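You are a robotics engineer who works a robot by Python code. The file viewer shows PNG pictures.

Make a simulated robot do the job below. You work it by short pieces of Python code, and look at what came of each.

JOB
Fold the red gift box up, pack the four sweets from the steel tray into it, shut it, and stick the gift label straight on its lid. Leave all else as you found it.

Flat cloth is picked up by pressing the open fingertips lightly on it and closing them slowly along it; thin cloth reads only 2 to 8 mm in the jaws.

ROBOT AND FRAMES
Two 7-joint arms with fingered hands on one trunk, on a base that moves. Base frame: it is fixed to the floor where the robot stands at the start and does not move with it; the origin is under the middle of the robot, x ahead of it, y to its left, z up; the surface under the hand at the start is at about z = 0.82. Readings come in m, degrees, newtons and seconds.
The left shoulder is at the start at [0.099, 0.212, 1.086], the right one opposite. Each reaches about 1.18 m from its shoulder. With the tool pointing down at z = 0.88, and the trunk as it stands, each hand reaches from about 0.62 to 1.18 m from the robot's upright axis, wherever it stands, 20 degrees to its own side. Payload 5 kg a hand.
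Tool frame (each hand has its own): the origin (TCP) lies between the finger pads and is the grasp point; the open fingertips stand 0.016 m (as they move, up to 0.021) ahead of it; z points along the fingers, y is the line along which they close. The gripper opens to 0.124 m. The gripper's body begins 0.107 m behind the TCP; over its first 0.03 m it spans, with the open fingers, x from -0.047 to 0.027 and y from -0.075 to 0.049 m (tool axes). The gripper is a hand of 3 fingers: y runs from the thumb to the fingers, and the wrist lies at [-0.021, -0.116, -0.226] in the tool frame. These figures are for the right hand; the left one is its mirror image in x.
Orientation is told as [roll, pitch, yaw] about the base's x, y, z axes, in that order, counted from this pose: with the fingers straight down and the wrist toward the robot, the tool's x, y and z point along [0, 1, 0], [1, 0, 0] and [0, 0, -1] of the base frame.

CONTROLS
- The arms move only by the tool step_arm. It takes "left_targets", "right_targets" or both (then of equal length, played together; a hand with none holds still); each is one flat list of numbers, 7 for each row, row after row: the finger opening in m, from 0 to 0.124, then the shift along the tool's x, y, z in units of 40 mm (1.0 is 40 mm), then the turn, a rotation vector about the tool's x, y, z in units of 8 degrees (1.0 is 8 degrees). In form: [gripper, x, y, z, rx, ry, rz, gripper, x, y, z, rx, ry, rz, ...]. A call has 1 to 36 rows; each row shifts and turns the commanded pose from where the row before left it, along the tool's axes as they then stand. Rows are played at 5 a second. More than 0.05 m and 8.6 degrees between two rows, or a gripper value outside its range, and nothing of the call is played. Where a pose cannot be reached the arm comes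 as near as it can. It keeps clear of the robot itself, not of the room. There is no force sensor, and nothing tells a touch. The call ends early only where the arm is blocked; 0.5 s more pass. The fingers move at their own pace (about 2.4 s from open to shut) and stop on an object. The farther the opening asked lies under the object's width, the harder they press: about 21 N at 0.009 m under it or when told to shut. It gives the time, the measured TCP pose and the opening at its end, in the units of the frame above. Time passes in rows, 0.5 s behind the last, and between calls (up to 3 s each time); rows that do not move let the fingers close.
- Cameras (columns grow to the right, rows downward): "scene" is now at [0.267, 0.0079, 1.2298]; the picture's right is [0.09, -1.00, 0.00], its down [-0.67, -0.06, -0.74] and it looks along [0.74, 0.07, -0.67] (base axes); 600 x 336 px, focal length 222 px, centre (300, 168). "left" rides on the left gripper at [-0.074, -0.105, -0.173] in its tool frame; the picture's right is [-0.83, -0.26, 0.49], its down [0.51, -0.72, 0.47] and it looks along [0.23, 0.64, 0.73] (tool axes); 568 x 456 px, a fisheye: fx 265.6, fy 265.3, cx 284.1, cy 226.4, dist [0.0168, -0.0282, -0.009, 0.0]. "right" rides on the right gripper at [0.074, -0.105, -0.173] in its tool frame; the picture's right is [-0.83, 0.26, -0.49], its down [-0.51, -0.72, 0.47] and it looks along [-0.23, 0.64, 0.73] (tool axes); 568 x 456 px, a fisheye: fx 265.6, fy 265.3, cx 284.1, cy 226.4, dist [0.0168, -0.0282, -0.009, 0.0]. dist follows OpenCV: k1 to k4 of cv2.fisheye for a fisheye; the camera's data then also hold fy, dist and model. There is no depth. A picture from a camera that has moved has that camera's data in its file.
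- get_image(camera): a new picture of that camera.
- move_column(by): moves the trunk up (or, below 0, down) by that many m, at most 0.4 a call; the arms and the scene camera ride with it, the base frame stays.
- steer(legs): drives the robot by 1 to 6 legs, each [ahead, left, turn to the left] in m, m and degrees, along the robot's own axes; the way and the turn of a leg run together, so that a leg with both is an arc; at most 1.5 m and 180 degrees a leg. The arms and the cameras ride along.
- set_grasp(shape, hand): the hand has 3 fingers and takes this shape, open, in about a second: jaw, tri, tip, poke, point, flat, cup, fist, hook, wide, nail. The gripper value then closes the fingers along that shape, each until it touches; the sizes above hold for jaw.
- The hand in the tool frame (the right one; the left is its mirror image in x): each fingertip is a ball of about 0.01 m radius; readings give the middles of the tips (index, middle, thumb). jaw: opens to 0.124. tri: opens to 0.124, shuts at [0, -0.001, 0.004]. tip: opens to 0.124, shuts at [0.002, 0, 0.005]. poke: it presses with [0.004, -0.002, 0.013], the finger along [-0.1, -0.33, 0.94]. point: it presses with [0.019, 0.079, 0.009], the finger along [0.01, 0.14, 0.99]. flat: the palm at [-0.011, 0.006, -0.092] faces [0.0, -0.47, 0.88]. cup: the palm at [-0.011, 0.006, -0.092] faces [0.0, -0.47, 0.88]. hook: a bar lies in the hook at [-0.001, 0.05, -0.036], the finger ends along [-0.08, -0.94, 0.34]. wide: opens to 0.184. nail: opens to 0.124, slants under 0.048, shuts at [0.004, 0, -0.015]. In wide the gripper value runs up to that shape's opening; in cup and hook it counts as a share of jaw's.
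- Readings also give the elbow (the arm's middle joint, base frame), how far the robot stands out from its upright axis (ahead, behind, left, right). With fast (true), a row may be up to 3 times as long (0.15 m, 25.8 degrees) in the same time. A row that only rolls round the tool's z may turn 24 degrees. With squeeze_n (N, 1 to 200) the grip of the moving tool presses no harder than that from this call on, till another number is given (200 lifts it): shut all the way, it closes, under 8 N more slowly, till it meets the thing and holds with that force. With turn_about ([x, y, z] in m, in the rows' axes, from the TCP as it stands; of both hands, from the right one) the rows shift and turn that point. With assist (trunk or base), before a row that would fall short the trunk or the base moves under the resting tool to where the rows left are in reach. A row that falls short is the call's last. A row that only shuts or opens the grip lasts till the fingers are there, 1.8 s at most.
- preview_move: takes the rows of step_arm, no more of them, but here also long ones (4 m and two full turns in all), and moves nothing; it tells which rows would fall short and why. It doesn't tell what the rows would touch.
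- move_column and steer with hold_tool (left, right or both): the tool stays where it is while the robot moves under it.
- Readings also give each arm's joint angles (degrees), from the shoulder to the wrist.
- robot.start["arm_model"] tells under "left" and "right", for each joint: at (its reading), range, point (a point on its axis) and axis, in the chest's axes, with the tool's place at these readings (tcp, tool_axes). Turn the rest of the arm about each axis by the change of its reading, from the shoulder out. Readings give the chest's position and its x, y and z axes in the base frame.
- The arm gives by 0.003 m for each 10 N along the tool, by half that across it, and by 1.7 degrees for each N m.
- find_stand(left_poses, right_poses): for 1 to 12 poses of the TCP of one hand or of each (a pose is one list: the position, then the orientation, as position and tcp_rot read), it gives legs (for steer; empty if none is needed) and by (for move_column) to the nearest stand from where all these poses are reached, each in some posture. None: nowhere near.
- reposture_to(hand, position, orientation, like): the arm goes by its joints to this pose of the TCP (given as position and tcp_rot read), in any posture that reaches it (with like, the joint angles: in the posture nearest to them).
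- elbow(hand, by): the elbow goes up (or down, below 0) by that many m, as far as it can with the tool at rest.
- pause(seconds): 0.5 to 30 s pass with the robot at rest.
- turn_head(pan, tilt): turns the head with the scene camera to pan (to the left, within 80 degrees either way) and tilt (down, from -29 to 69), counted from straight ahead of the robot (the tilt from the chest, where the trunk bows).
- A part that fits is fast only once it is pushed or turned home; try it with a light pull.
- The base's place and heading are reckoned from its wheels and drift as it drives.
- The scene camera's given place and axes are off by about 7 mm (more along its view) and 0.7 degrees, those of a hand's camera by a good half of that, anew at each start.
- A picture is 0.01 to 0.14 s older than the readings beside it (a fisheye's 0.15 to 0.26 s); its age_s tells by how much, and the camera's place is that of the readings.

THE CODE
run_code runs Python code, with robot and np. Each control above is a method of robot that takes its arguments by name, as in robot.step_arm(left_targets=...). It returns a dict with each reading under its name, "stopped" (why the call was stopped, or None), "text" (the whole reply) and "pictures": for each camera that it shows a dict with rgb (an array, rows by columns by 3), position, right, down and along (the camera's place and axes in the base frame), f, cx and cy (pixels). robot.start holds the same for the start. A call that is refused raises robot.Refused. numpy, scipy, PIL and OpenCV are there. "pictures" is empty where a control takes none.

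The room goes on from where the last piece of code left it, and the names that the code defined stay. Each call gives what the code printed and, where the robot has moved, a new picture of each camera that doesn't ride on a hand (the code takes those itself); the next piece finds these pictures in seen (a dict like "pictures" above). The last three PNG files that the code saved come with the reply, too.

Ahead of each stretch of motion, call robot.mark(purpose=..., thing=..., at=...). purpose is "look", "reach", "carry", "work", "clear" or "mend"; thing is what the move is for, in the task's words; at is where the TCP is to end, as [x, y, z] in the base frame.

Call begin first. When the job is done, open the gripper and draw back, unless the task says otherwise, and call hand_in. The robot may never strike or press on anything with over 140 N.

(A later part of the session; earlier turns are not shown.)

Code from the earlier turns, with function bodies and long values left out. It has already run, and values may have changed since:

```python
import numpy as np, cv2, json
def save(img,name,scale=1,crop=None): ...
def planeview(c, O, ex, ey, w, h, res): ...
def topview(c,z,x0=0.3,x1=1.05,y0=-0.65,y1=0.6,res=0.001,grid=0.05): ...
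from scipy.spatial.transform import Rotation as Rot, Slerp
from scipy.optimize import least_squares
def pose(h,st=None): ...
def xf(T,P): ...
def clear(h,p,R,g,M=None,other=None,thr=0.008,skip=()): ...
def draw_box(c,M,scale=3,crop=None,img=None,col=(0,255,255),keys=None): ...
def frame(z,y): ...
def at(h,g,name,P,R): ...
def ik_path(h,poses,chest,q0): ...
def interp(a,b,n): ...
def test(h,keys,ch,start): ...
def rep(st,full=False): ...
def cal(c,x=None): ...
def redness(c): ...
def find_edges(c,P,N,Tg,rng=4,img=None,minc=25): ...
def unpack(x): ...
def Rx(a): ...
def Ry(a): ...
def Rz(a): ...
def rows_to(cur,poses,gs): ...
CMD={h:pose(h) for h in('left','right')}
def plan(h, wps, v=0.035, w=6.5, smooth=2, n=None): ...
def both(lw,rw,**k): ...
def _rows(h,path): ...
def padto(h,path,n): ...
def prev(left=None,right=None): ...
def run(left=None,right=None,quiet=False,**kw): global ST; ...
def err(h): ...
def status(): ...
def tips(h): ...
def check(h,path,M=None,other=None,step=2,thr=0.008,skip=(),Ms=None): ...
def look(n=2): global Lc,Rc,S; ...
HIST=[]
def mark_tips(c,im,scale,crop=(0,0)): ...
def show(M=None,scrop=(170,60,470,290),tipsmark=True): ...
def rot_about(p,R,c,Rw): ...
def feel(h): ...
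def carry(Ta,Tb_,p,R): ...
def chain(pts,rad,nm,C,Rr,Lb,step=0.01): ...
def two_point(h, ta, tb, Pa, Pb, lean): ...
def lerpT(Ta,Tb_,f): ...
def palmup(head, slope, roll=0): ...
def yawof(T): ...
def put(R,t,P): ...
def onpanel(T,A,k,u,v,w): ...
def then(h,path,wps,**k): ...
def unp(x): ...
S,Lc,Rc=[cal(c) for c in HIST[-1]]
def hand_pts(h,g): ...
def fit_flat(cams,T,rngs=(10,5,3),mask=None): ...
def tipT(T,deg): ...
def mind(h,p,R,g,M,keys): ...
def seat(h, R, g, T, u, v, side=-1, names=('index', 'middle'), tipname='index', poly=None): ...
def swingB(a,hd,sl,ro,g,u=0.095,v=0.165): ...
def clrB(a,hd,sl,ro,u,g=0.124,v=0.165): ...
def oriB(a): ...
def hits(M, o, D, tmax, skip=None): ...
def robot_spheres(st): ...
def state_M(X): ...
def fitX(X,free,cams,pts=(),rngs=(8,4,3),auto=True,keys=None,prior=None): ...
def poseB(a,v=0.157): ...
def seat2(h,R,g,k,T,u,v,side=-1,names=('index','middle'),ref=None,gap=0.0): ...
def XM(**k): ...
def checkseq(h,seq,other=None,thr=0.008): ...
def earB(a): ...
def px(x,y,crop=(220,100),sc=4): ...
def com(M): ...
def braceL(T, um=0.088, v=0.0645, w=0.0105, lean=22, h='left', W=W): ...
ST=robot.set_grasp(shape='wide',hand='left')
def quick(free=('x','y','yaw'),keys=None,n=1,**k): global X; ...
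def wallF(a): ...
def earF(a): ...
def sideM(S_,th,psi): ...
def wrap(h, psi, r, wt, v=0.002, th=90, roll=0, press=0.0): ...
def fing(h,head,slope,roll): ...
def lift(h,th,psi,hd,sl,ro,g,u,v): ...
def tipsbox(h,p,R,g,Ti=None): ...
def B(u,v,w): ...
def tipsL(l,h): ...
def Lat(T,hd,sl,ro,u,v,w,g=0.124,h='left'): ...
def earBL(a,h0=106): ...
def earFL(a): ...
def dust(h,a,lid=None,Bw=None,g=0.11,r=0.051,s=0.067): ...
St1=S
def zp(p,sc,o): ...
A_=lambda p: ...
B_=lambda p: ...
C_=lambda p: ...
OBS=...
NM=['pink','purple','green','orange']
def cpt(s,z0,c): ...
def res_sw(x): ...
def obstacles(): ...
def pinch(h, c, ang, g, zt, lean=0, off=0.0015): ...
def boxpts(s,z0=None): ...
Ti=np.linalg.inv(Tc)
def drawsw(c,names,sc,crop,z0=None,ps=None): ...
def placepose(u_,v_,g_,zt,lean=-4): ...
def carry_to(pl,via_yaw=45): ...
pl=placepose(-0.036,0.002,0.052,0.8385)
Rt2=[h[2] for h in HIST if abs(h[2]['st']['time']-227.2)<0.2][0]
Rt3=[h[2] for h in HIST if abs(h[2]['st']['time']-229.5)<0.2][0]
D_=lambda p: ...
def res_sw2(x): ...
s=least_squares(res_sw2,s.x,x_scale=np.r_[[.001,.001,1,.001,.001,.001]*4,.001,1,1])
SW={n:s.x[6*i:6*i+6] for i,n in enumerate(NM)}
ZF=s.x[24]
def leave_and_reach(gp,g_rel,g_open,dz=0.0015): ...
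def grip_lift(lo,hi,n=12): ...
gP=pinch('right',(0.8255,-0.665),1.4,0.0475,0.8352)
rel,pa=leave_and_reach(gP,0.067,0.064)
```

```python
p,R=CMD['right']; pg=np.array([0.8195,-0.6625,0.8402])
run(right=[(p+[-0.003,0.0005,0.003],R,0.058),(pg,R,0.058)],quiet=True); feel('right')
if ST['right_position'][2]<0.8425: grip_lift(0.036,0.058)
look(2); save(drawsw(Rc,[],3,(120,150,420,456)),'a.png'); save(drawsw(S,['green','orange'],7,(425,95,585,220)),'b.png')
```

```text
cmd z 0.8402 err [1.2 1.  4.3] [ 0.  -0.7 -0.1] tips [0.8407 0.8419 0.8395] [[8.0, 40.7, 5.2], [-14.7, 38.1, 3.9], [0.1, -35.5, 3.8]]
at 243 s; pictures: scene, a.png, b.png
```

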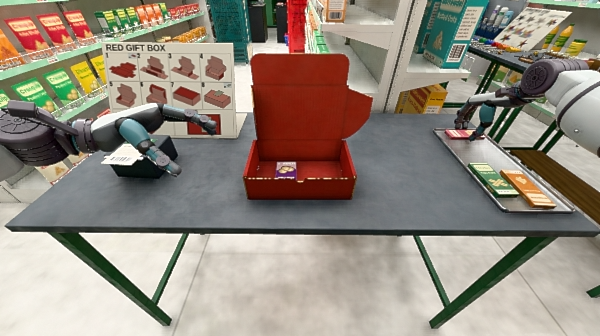

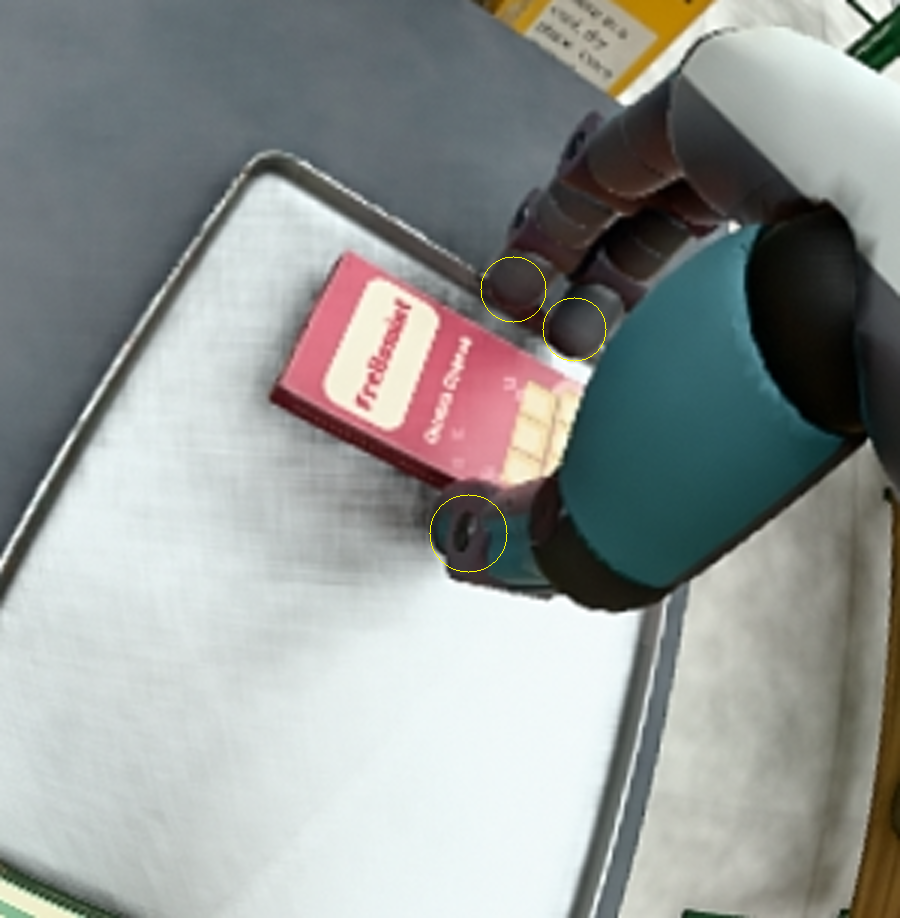

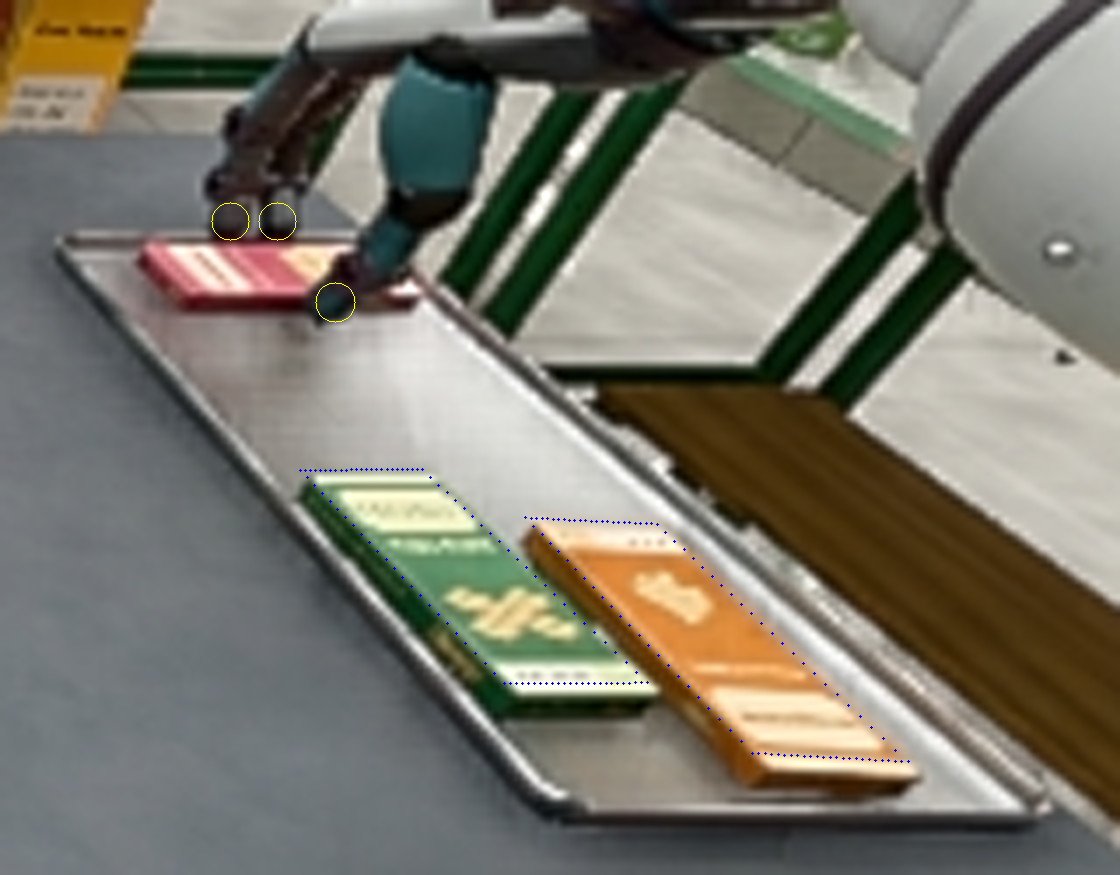

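```python
def tv(c,z,x0,x1,y0,y1,res,grid,hs=('right',)):
    im=topview(c,z,x0,x1,y0,y1,res,grid).copy()
    for h in hs:
        for t in tips(h): cv2.circle(im,(int((y1-t[1])/res),int((x1-t[0])/res)),int(0.01/res),(0,255,0),1)
    return im
save(tv(Rc,0.8305,0.76,0.90,-0.74,-0.54,0.0002,0.01),'a.png')
print(tips('right').round(4))
```

```text
[[ 0.8614 -0.6526  0.8407]
 [ 0.8592 -0.6753  0.8419]
 [ 0.7854 -0.6622  0.8395]]
at 243 s; pictures: a.png
```

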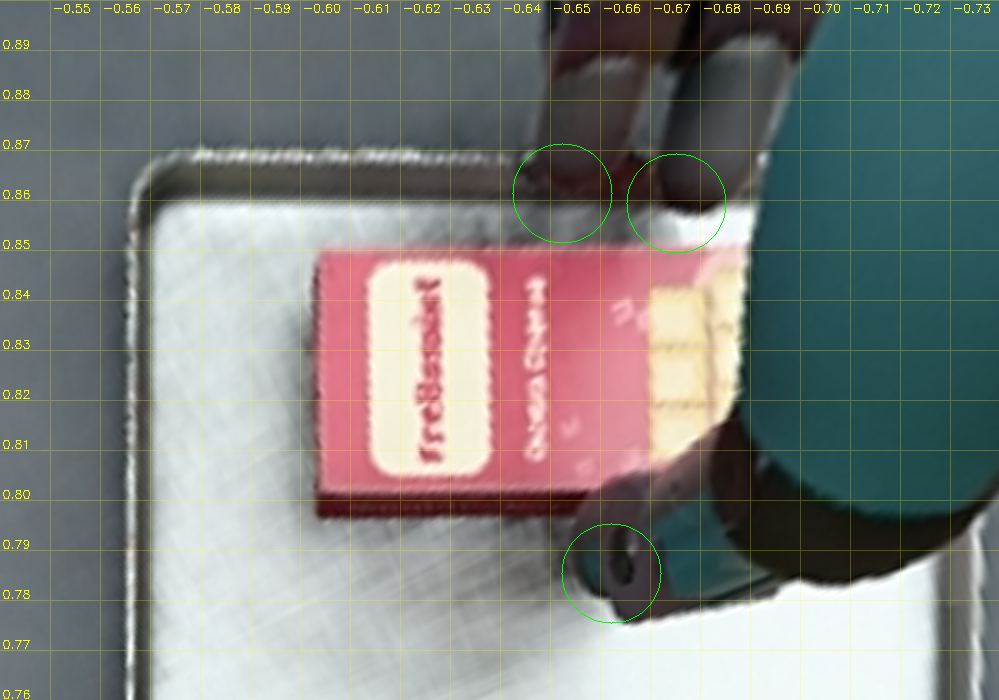

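```python
robot.mark(purpose='mend',thing='pink sweet on the steel tray',at=[0.804,-0.6605,0.8402])
p,R=CMD['right']
run(right=[(np.array([x_,-0.661,z_]),R,0.058) for x_,z_ in((0.820,0.8465),(0.816,0.8455),(0.812,0.8432),(0.808,0.8412),(0.804,0.8400))],quiet=True); feel('right')
look(2); save(tv(Rc,0.8305,0.74,0.89,-0.74,-0.54,0.0002,0.01),'a.png'); print(tips('right').round(4))
```

```text
cmd z 0.8400 err [2.5 1.7 3.6] [ 0.  -1.  -0.1] tips [0.8406 0.8397 0.8377] [[8.9, 41.0, 4.6], [-16.2, 38.3, 5.4], [0.1, -38.6, 4.4]]
[[ 0.8474 -0.6495  0.8406]
 [ 0.8453 -0.6746  0.8397]
 [ 0.7681 -0.6601  0.8377]]
at 244 s; pictures: scene, a.png
```

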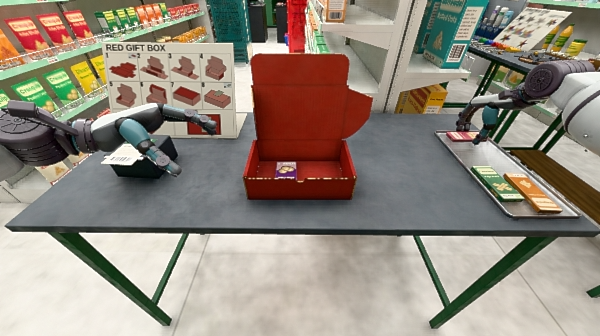

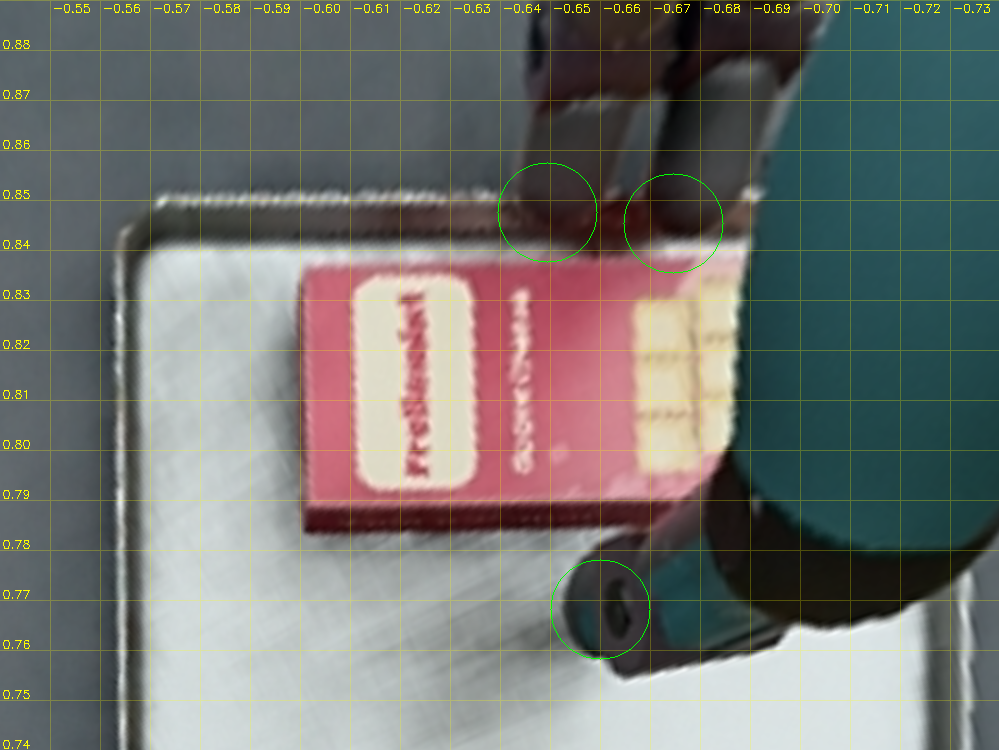

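```python
robot.mark(purpose='mend',thing='steel tray',at=[0.83,-0.663,0.84])
p,R=CMD['right']
pa=[(np.array([x_,y_,z_]),R,0.058) for x_,y_,z_ in((0.810,-0.6615,0.8405),(0.817,-0.662,0.8405),(0.824,-0.6625,0.8405),(0.830,-0.663,0.8405),(0.8305,-0.663,0.847),(0.829,-0.663,0.856),(0.818,-0.663,0.858),(0.808,-0.663,0.857))]
run(right=pa,quiet=True); feel('right')
look(2); save(tv(Rc,0.8305,0.74,0.89,-0.74,-0.54,0.0002,0.01),'a.png'); print(tips('right').round(4))
save(drawsw(S,['green','orange'],7,(425,95,585,220)),'b.png')
```

```text
cmd z 0.8570 err [ 0.8 -1.7 -0.8] [-0.   0.  -0.1] tips [0.8522 0.8513 0.8518] [[7.7, 37.6, 4.8], [-15.9, 38.9, 5.7], [0.0, -39.8, 3.6]]
[[ 0.8463 -0.6561  0.8522]
 [ 0.8482 -0.6797  0.8513]
 [ 0.7691 -0.6656  0.8518]]
at 246 s; pictures: scene, a.png, b.png
```

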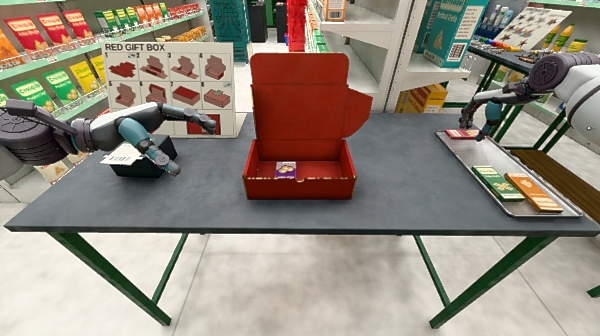

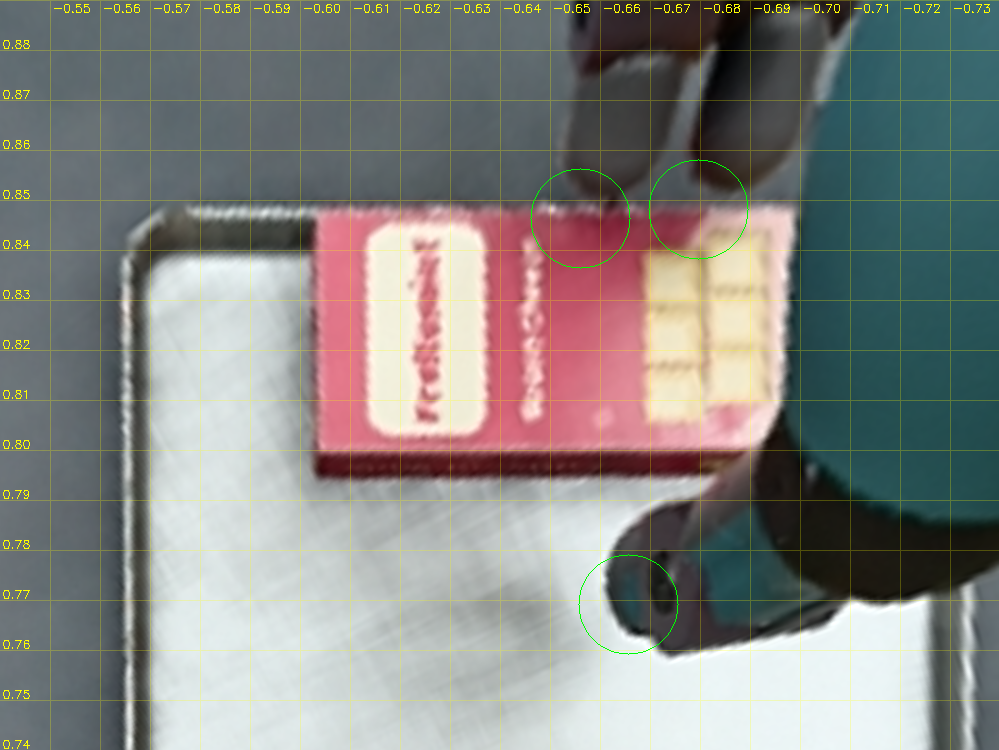

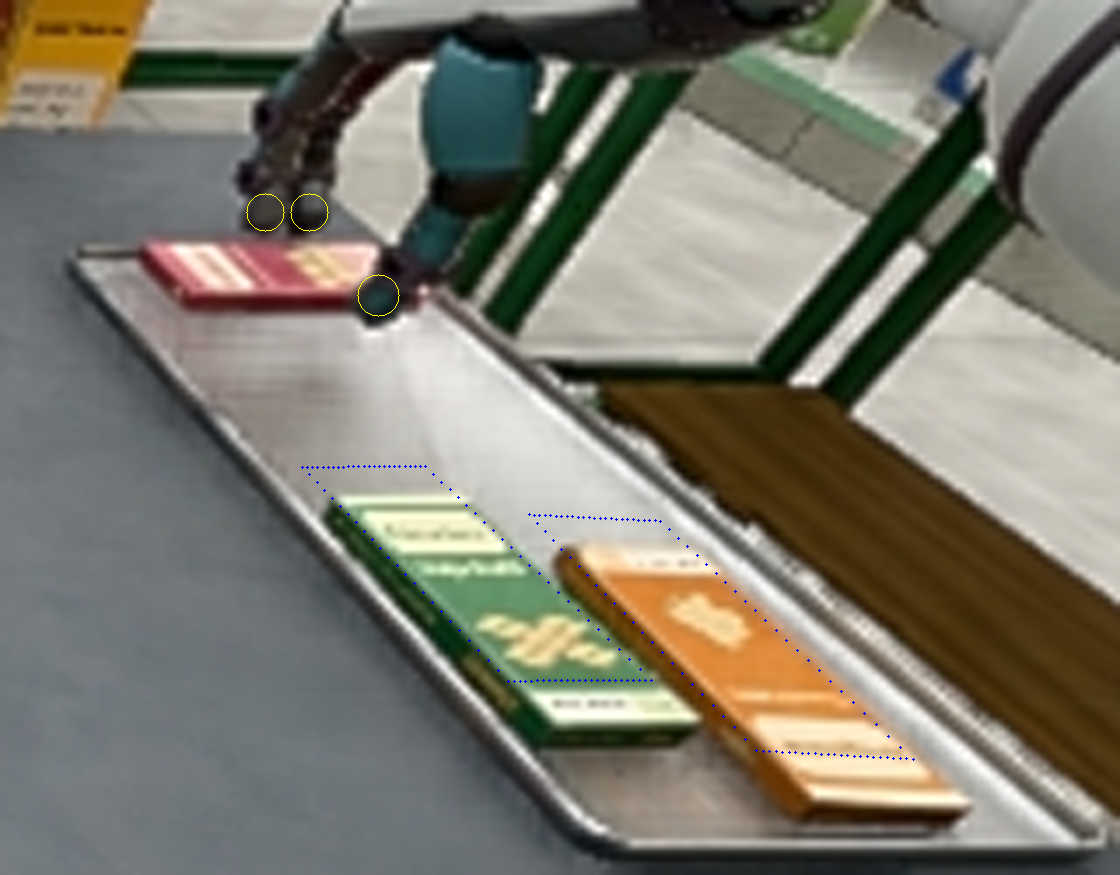

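```python
def hist(t): return [h for h in HIST if abs(h[0]['st']['time']-t)<0.25][0]
def sideview(c,h,half=0.07,res=0.00015,gamma=0.55,xoff=0.0,zc=-0.015):
    st=c['st']; p,R=pose(h,st)
    im=planeview(c,p+R@np.array([xoff,half,zc-half*0.6]),-R[:,1],R[:,2],2*half,half*1.2,res).astype(float)
    im=(255*(im/255)**gamma).astype(np.uint8).copy()
    for t in st[h+'_fingertips']: cv2.circle(im,(int((half-t[1])/res),int((t[2]-zc+half*0.6)/res)),int(0.01/res),(0,255,0),1)
    return im
save(sideview(hist(161.6)[0],'right',half=0.085,res=0.0002,xoff=0.008),'a.png')
save(sideview(hist(234.8)[0],'right',xoff=0.008),'b.png')
save(sideview(hist(234.8)[2],'left',half=0.095,res=0.0002),'c.png')
```

```text
at 246 s; pictures: a.png, b.png, c.png
```

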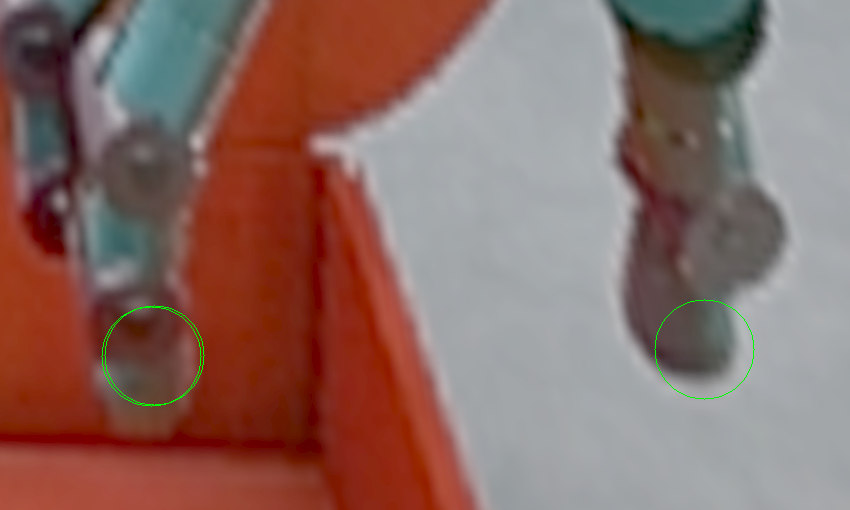

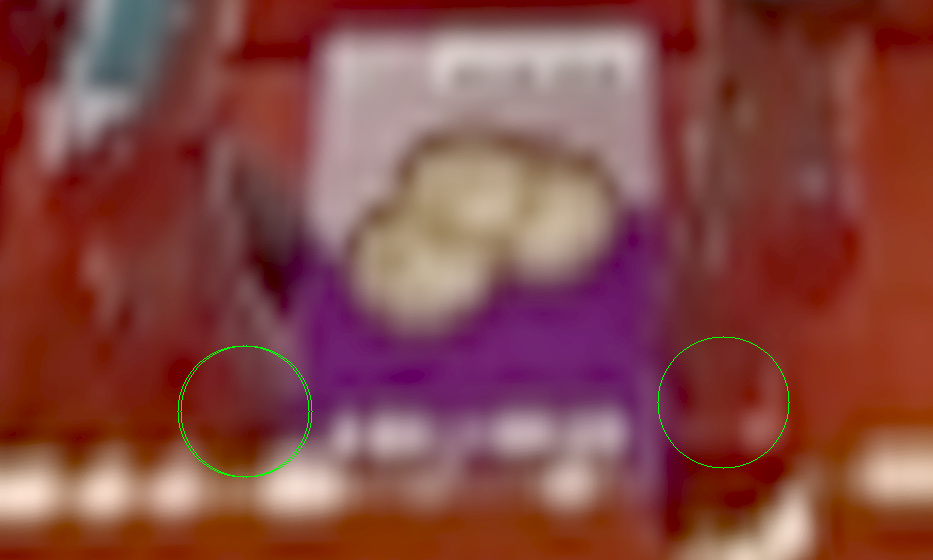

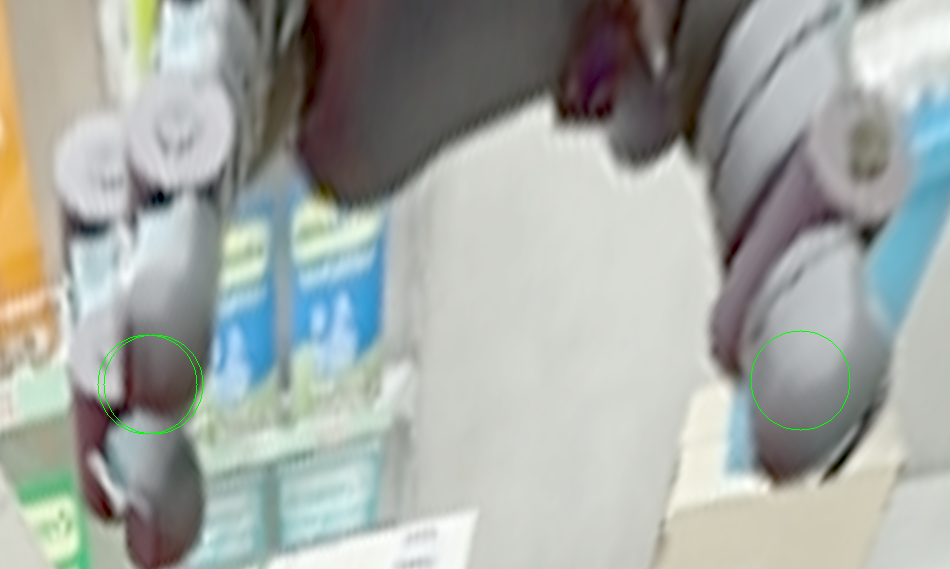

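```python
def shiftxy(c0,c1,z,x0,x1,y0,y1,res=0.001):
    a=topview(c0,z,x0,x1,y0,y1,res,0).astype(np.float32); best=None
    b=topview(c1,z,x0-0.05,x1+0.05,y0-0.03,y1+0.03,res,0).astype(np.float32)
    r=cv2.matchTemplate(b,a,cv2.TM_SQDIFF_NORMED); i,j=np.unravel_index(r.argmin(),r.shape)
    return np.array([0.05-i*res,0.03-j*res]).round(4),round(float(r.min()),4)
for t in(234.8,241.7,242.6,243.8,245.9):
    hs=[h for h in HIST if abs(h[0]['st']['time']-t)<0.6]
    if hs: print(hs[0][0]['st']['time'],shiftxy(St1,hs[0][0],0.832,0.545,0.66,-0.70,-0.585))
print([h[0]['st']['time'] for h in HIST][-6:])
prev(right=plan('right',[(np.array([0.875,-0.663,0.8425]),CMD['right'][1])]))
```

```text
234.8 (array([-0.019, -0.031]), 0.1839)
241.7 (array([0., 0.]), 0.0063)
242.6 (array([-0.006,  0.001]), 0.0071)
244.1 (array([-0.021,  0.   ]), 0.0081)
246.2 (array([-0.022,  0.   ]), 0.0086)
[229.5, 234.8, 241.7, 242.6, 244.1, 246.2]
['every row is in reach', 'right fingertips at the last pose, as now bent (base frame): [[0.914, -0.654, 0.838], [0.915, -0.678, 0.838], [0.836, -0.664, 0.837]]']
at 246 s; pictures: scene
```

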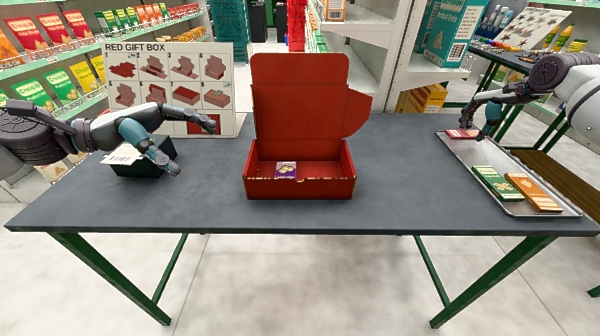

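```python
robot.mark(purpose='mend',thing='steel tray',at=[0.866,-0.661,0.843])
p,R=CMD['right']
wp=[(np.array([0.829,-0.661,0.856]),R,0.088),(np.array([0.833,-0.661,0.843]),R,0.088)]
pa=plan('right',wp,v=0.012)
pa+=then('right',pa,[(np.array([0.866,-0.661,0.843]),R)],v=0.008)
pa+=then('right',pa,[(np.array([0.860,-0.661,0.858]),R,0.088),(np.array([0.812,-0.661,0.858]),R,0.088)],v=0.02)
run(right=pa,quiet=True); feel('right')
look(2); save(tv(Rc,0.8305,0.75,0.90,-0.74,-0.54,0.0002,0.01),'a.png'); print(tips('right').round(4))
print(shiftxy(St1,S,0.832,0.545,0.66,-0.70,-0.585))
```

```text
cmd z 0.8580 err [ 1.1 -0.5  0.2] [-0.   0.  -0.1] tips [0.8538 0.8544 0.8541] [[8.4, 53.1, 5.5], [-16.7, 52.9, 4.9], [0.0, -54.2, 3.0]]
[[ 0.8661 -0.6519  0.8538]
 [ 0.8665 -0.677   0.8544]
 [ 0.759  -0.6627  0.8541]]
(array([-0.002, -0.002]), 0.0067)
at 250 s; pictures: scene, a.png
```

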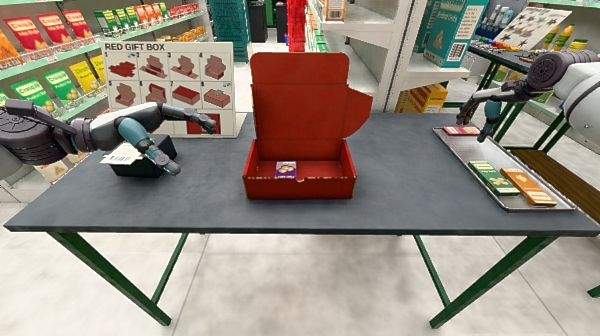

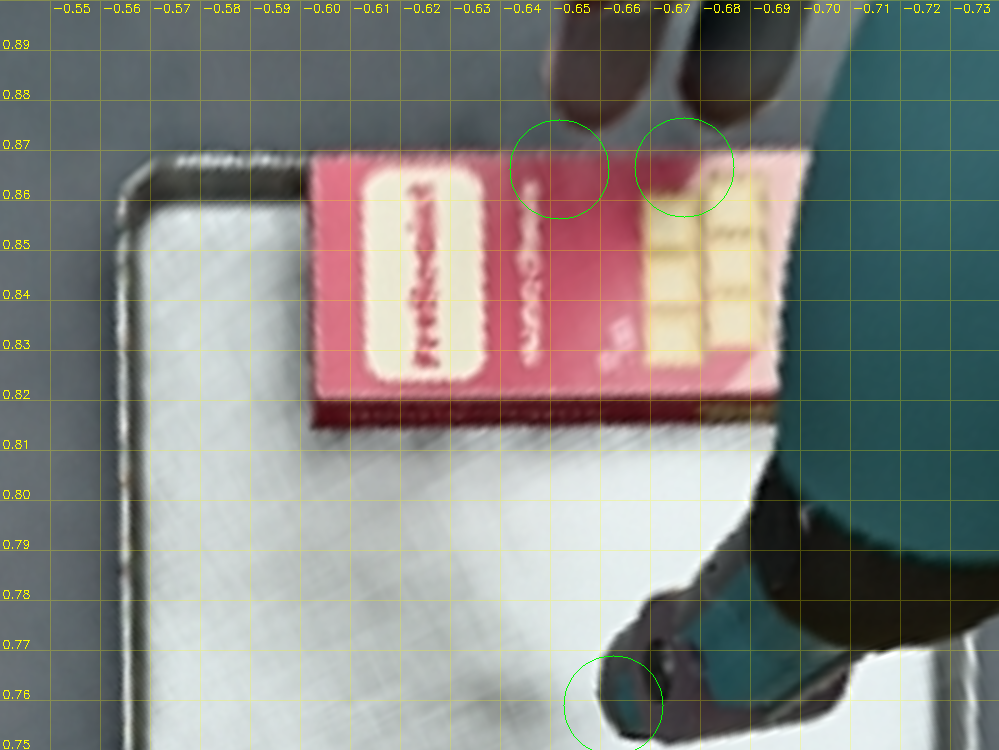

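```python
robot.mark(purpose='mend',thing='pink sweet on the steel tray',at=[0.762,-0.658,0.849])
p,R=CMD['right']
run(right=[(np.array([0.803,-0.659,0.856]),R,0.088),(np.array([0.796,-0.658,0.852]),R,0.088),(np.array([0.795,-0.658,0.8488]),R,0.088)],quiet=True); feel('right')
e=err('right')[0][2]; z=0.8488+(e-1.8)*0.001 if e>0.6 else 0.8468
run(right=[(np.array([x_,-0.658,z]),R,0.088) for x_ in(0.793,0.786,0.778,0.770,0.762)],quiet=True); feel('right')
look(2); save(tv(Rc,0.8305,0.75,0.90,-0.74,-0.54,0.0002,0.01),'a.png'); print(tips('right').round(4))
print(shiftxy(St1,S,0.832,0.545,0.66,-0.70,-0.585))
```

```text
cmd z 0.8488 err [ 0.1 -0.5  1.1] [-0.1 -0.2  0.1] tips [0.8457 0.8468 0.8456] [[8.4, 53.1, 5.5], [-15.9, 54.2, 4.5], [0.0, -54.2, 3.0]]
  cmd z 0.8481 err [-0.4  0.5  1.9] [ 0.  -0.3  0.1] tips [0.8457 0.846  0.8458] [[8.8, 53.5, 5.7], [-15.4, 52.3, 5.4], [0.7, -54.8, 2.8]]
[[ 0.815  -0.6473  0.8457]
 [ 0.8144 -0.6715  0.846 ]
 [ 0.7069 -0.6582  0.8458]]
(array([-0.002, -0.002]), 0.007)
at 252 s; pictures: scene, a.png
```

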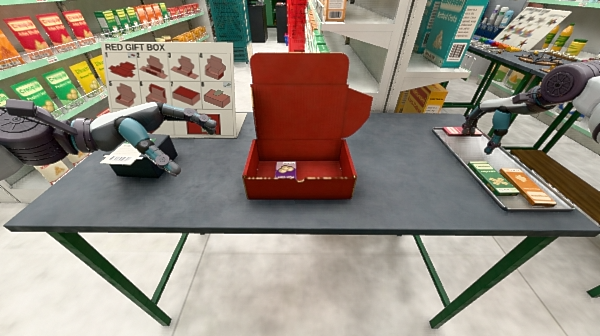

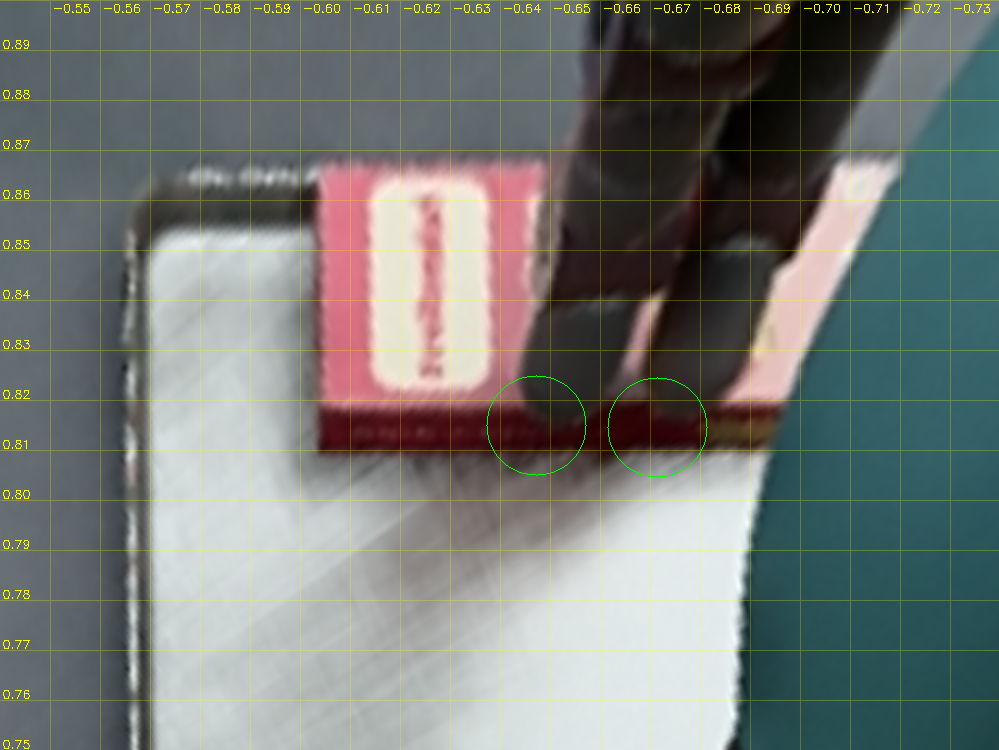

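```python
p,R=CMD['right']
pa=[(np.array([x_,-0.658,z_]),R,0.088) for x_,z_ in((0.765,0.855),(0.785,0.858),(0.808,0.857),(0.819,0.853),(0.819,0.8488))]
run(right=pa,quiet=True); feel('right'); print(ST['right_position'])
z=0.8488-(ST['right_position'][2]-0.8490 if abs(ST['right_position'][2]-0.8490)<0.0012 else 0)
run(right=[(np.array([x_,-0.658,z]),R,0.088) for x_ in(0.815,0.810,0.805)],quiet=True); feel('right'); print(ST['right_position'])
look(2); save(tv(Rc,0.8305,0.75,0.90,-0.74,-0.54,0.0002,0.01),'a.png'); print(tips('right').round(4))
print(shiftxy(St1,S,0.832,0.545,0.66,-0.70,-0.585))
```

```text
cmd z 0.8488 err [-0.3 -0.6  1.4] [-0.   0.3 -0.1] tips [0.8453 0.8455 0.8465] [[8.8, 53.5, 5.7], [-14.7, 54.3, 5.6], [0.7, -54.8, 2.8]]
[0.8187, -0.6586, 0.8502]
  cmd z 0.8476 err [ 1.2 -1.  -0.3] [ 0.  -0.1  0.2] tips [0.8428 0.8429 0.8433] [[8.8, 53.5, 5.7], [-14.7, 54.3, 5.6], [0.7, -54.8, 2.8]]
[0.8062, -0.659, 0.8473]
[[ 0.8595 -0.6487  0.8428]
 [ 0.861  -0.6722  0.8429]
 [ 0.7515 -0.6598  0.8433]]
(array([-0.002, -0.002]), 0.0084)
at 255 s; pictures: scene, a.png
```

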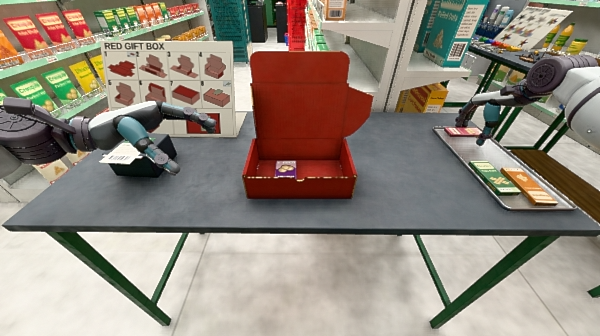

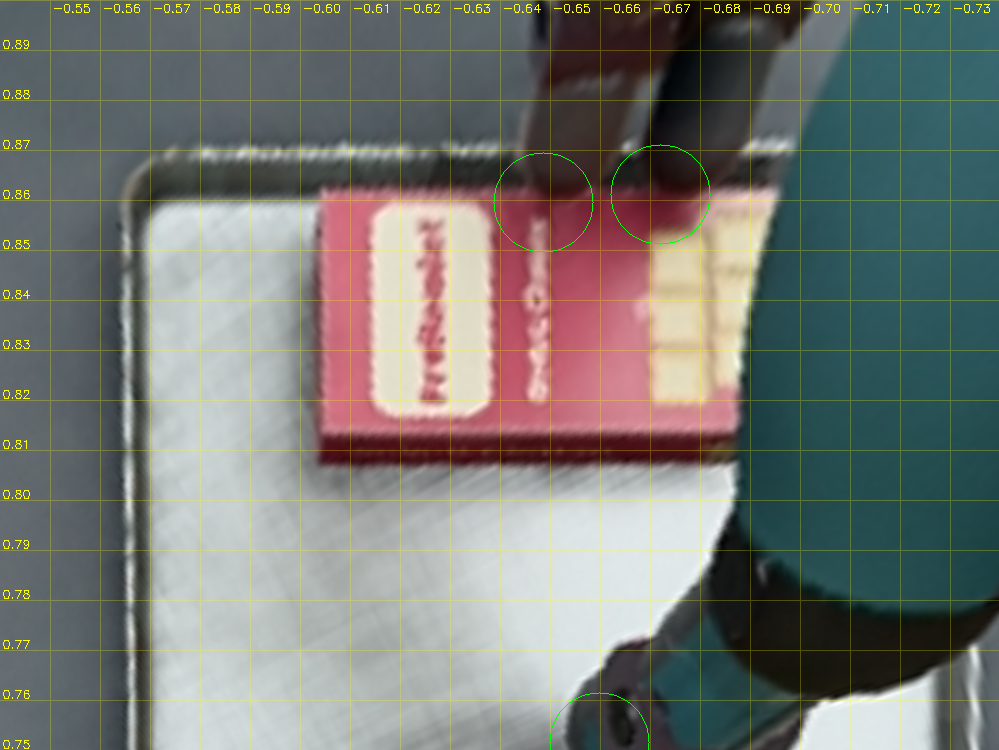

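```python
p,R=CMD['right']
pa=[(np.array([x_,-0.659,z_]),R,g_) for x_,z_,g_ in((0.798,0.8468,0.088),(0.791,0.8445,0.088),(0.787,0.842,0.088),(0.789,0.8405,0.078),(0.794,0.8402,0.068),(0.800,0.8402,0.058))]
run(right=pa,quiet=True); feel('right'); print(ST['right_position'])
if ST['right_position'][2]<0.8425: grip_lift(0.036,0.058)
look(2); save(drawsw(Rc,[],3,(120,150,420,456)),'a.png'); save(drawsw(S,['green','orange'],7,(425,95,585,220)),'b.png')
print(shiftxy(St1,S,0.832,0.545,0.66,-0.70,-0.585))
```

```text
cmd z 0.8402 err [0.3 0.4 5.7] [ 0.1 -0.8  0. ] tips [0.8424 0.8423 0.8416] [[8.7, 43.2, 5.0], [-15.9, 44.2, 5.1], [0.1, -42.0, 2.8]]
[0.8003, -0.6586, 0.8459]
(array([-0.002, -0.002]), 0.0089)
at 257 s; pictures: scene, a.png, b.png
```

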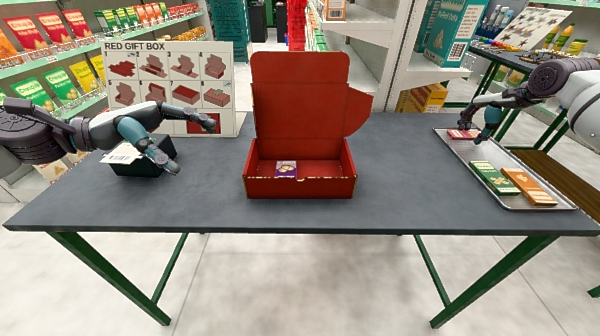

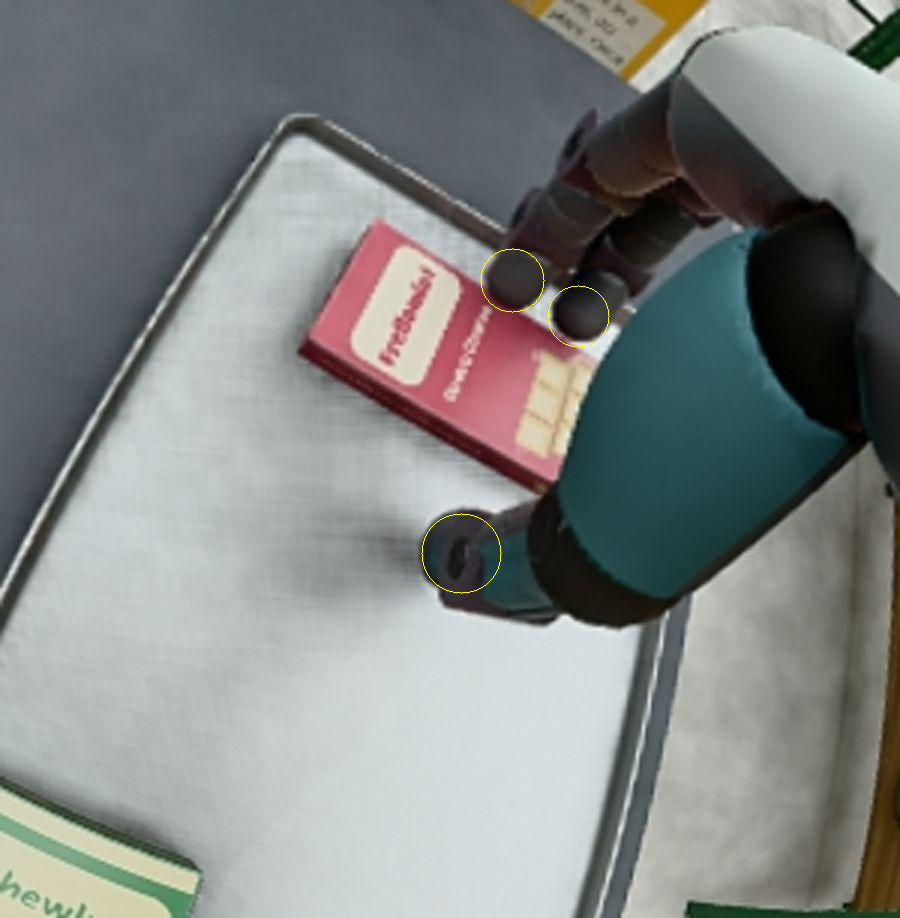

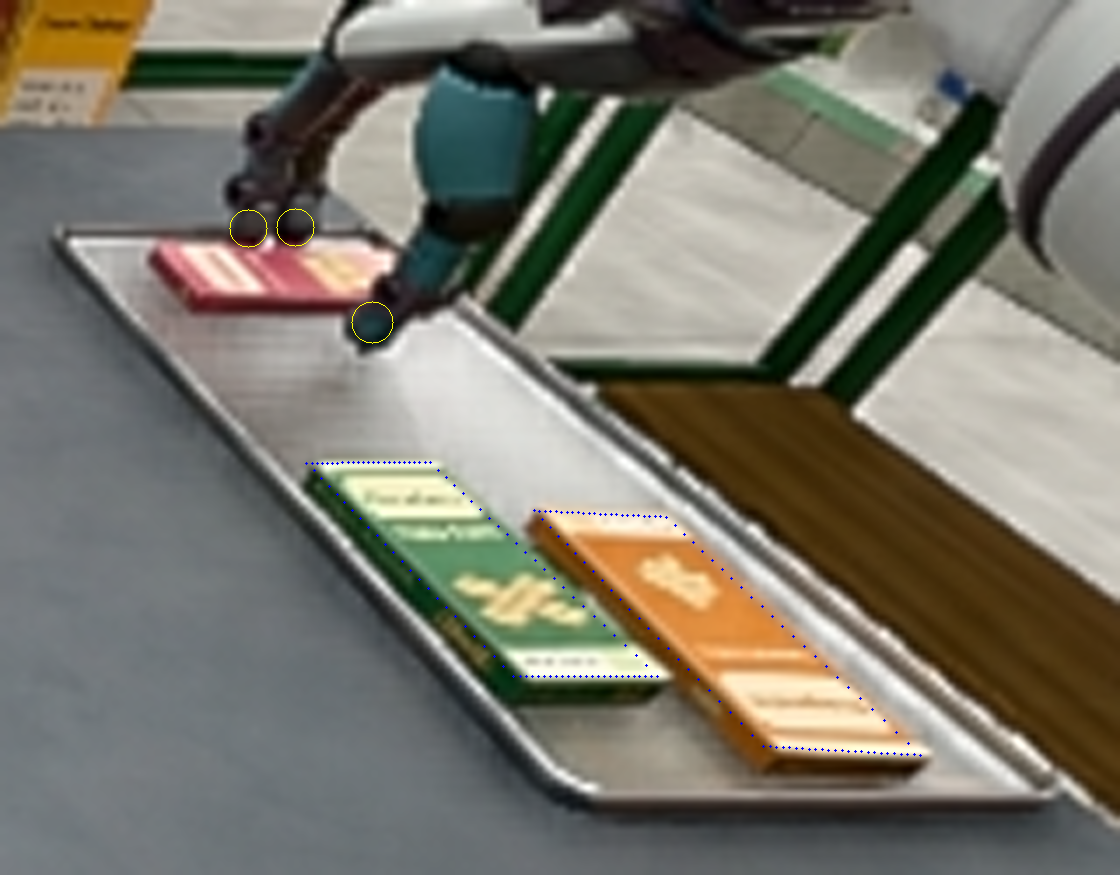

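```python
save(tv(Rc,0.8305,0.75,0.90,-0.74,-0.54,0.0002,0.01),'a.png'); print(tips('right').round(4))
```

```text
[[ 0.8434 -0.6488  0.8424]
 [ 0.845  -0.6734  0.8423]
 [ 0.7584 -0.6595  0.8416]]
at 257 s; pictures: a.png
```

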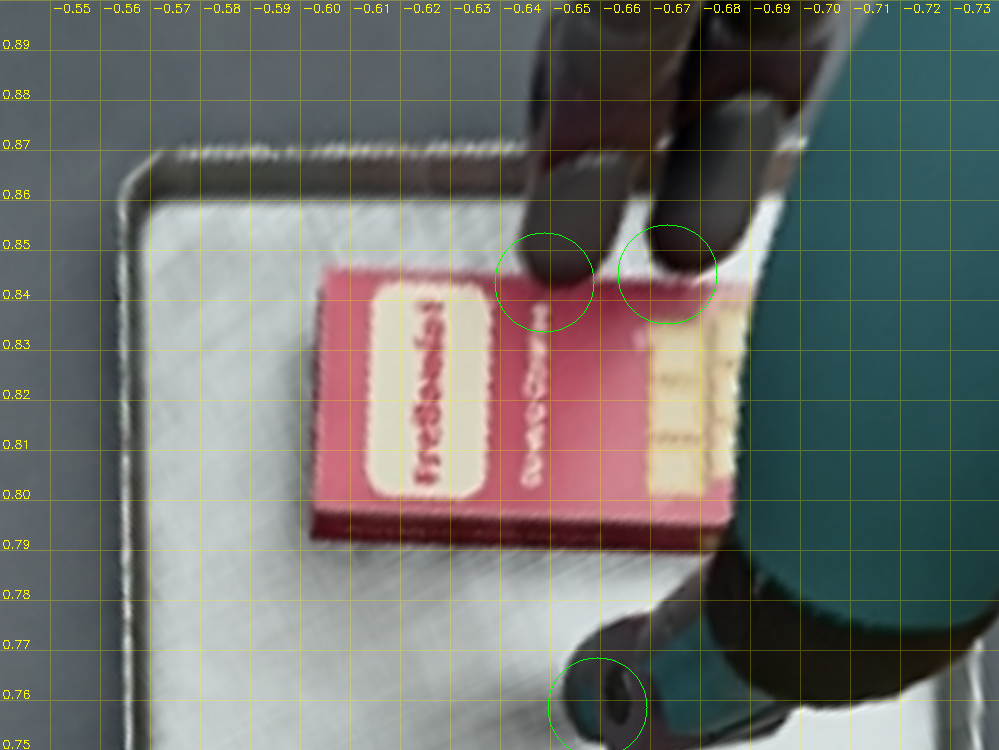

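```python
robot.mark(purpose='reach',thing='pink sweet on the steel tray',at=[0.8165,-0.6595,0.8402])
Rp=Rz(-3.5)@CMD['right'][1]
pa=[(np.array([x_,-0.6595,z_]),Rp,0.058) for x_,z_ in((0.801,0.851),(0.809,0.854),(0.8165,0.853),(0.8165,0.846),(0.8165,0.8400))]
run(right=pa,quiet=True); feel('right'); print(ST['right_position'])
if ST['right_position'][2]<0.8425: grip_lift(0.036,0.058)
look(2); save(drawsw(Rc,[],3,(120,150,420,456)),'a.png'); save(drawsw(S,['green','orange'],7,(425,95,585,220)),'b.png')
print(shiftxy(St1,S,0.832,0.545,0.66,-0.70,-0.585))
```

```text
cmd z 0.8400 err [ 1.8 -0.6  1. ] [ 0.4 -0.   0. ] tips [0.8364 0.8373 0.8373] [[9.1, 38.8, 5.5], [-16.0, 38.5, 4.4], [-0.2, -40.0, 2.9]]
[0.8183, -0.6601, 0.841]
  cmd z 0.8400 err [ 1.4 -0.9  1. ] [0.3 0.1 0. ] tips [0.8375 0.8367 0.8372] [[9.9, 28.9, 4.1], [-16.7, 29.4, 4.8], [0.9, -33.9, 3.2]]
w 0.0426
  cmd z 0.8760 err [ 2.  -0.6  0.2] [ 0.2 -0.1  0.1] tips [0.8728 0.872  0.8722] [[9.9, 28.9, 4.1], [-16.7, 29.4, 4.8], [0.9, -33.9, 3.2]]
w 0.0428
(array([-0.002, -0.001]), 0.0086)
at 261 s; pictures: scene, a.png, b.png
```

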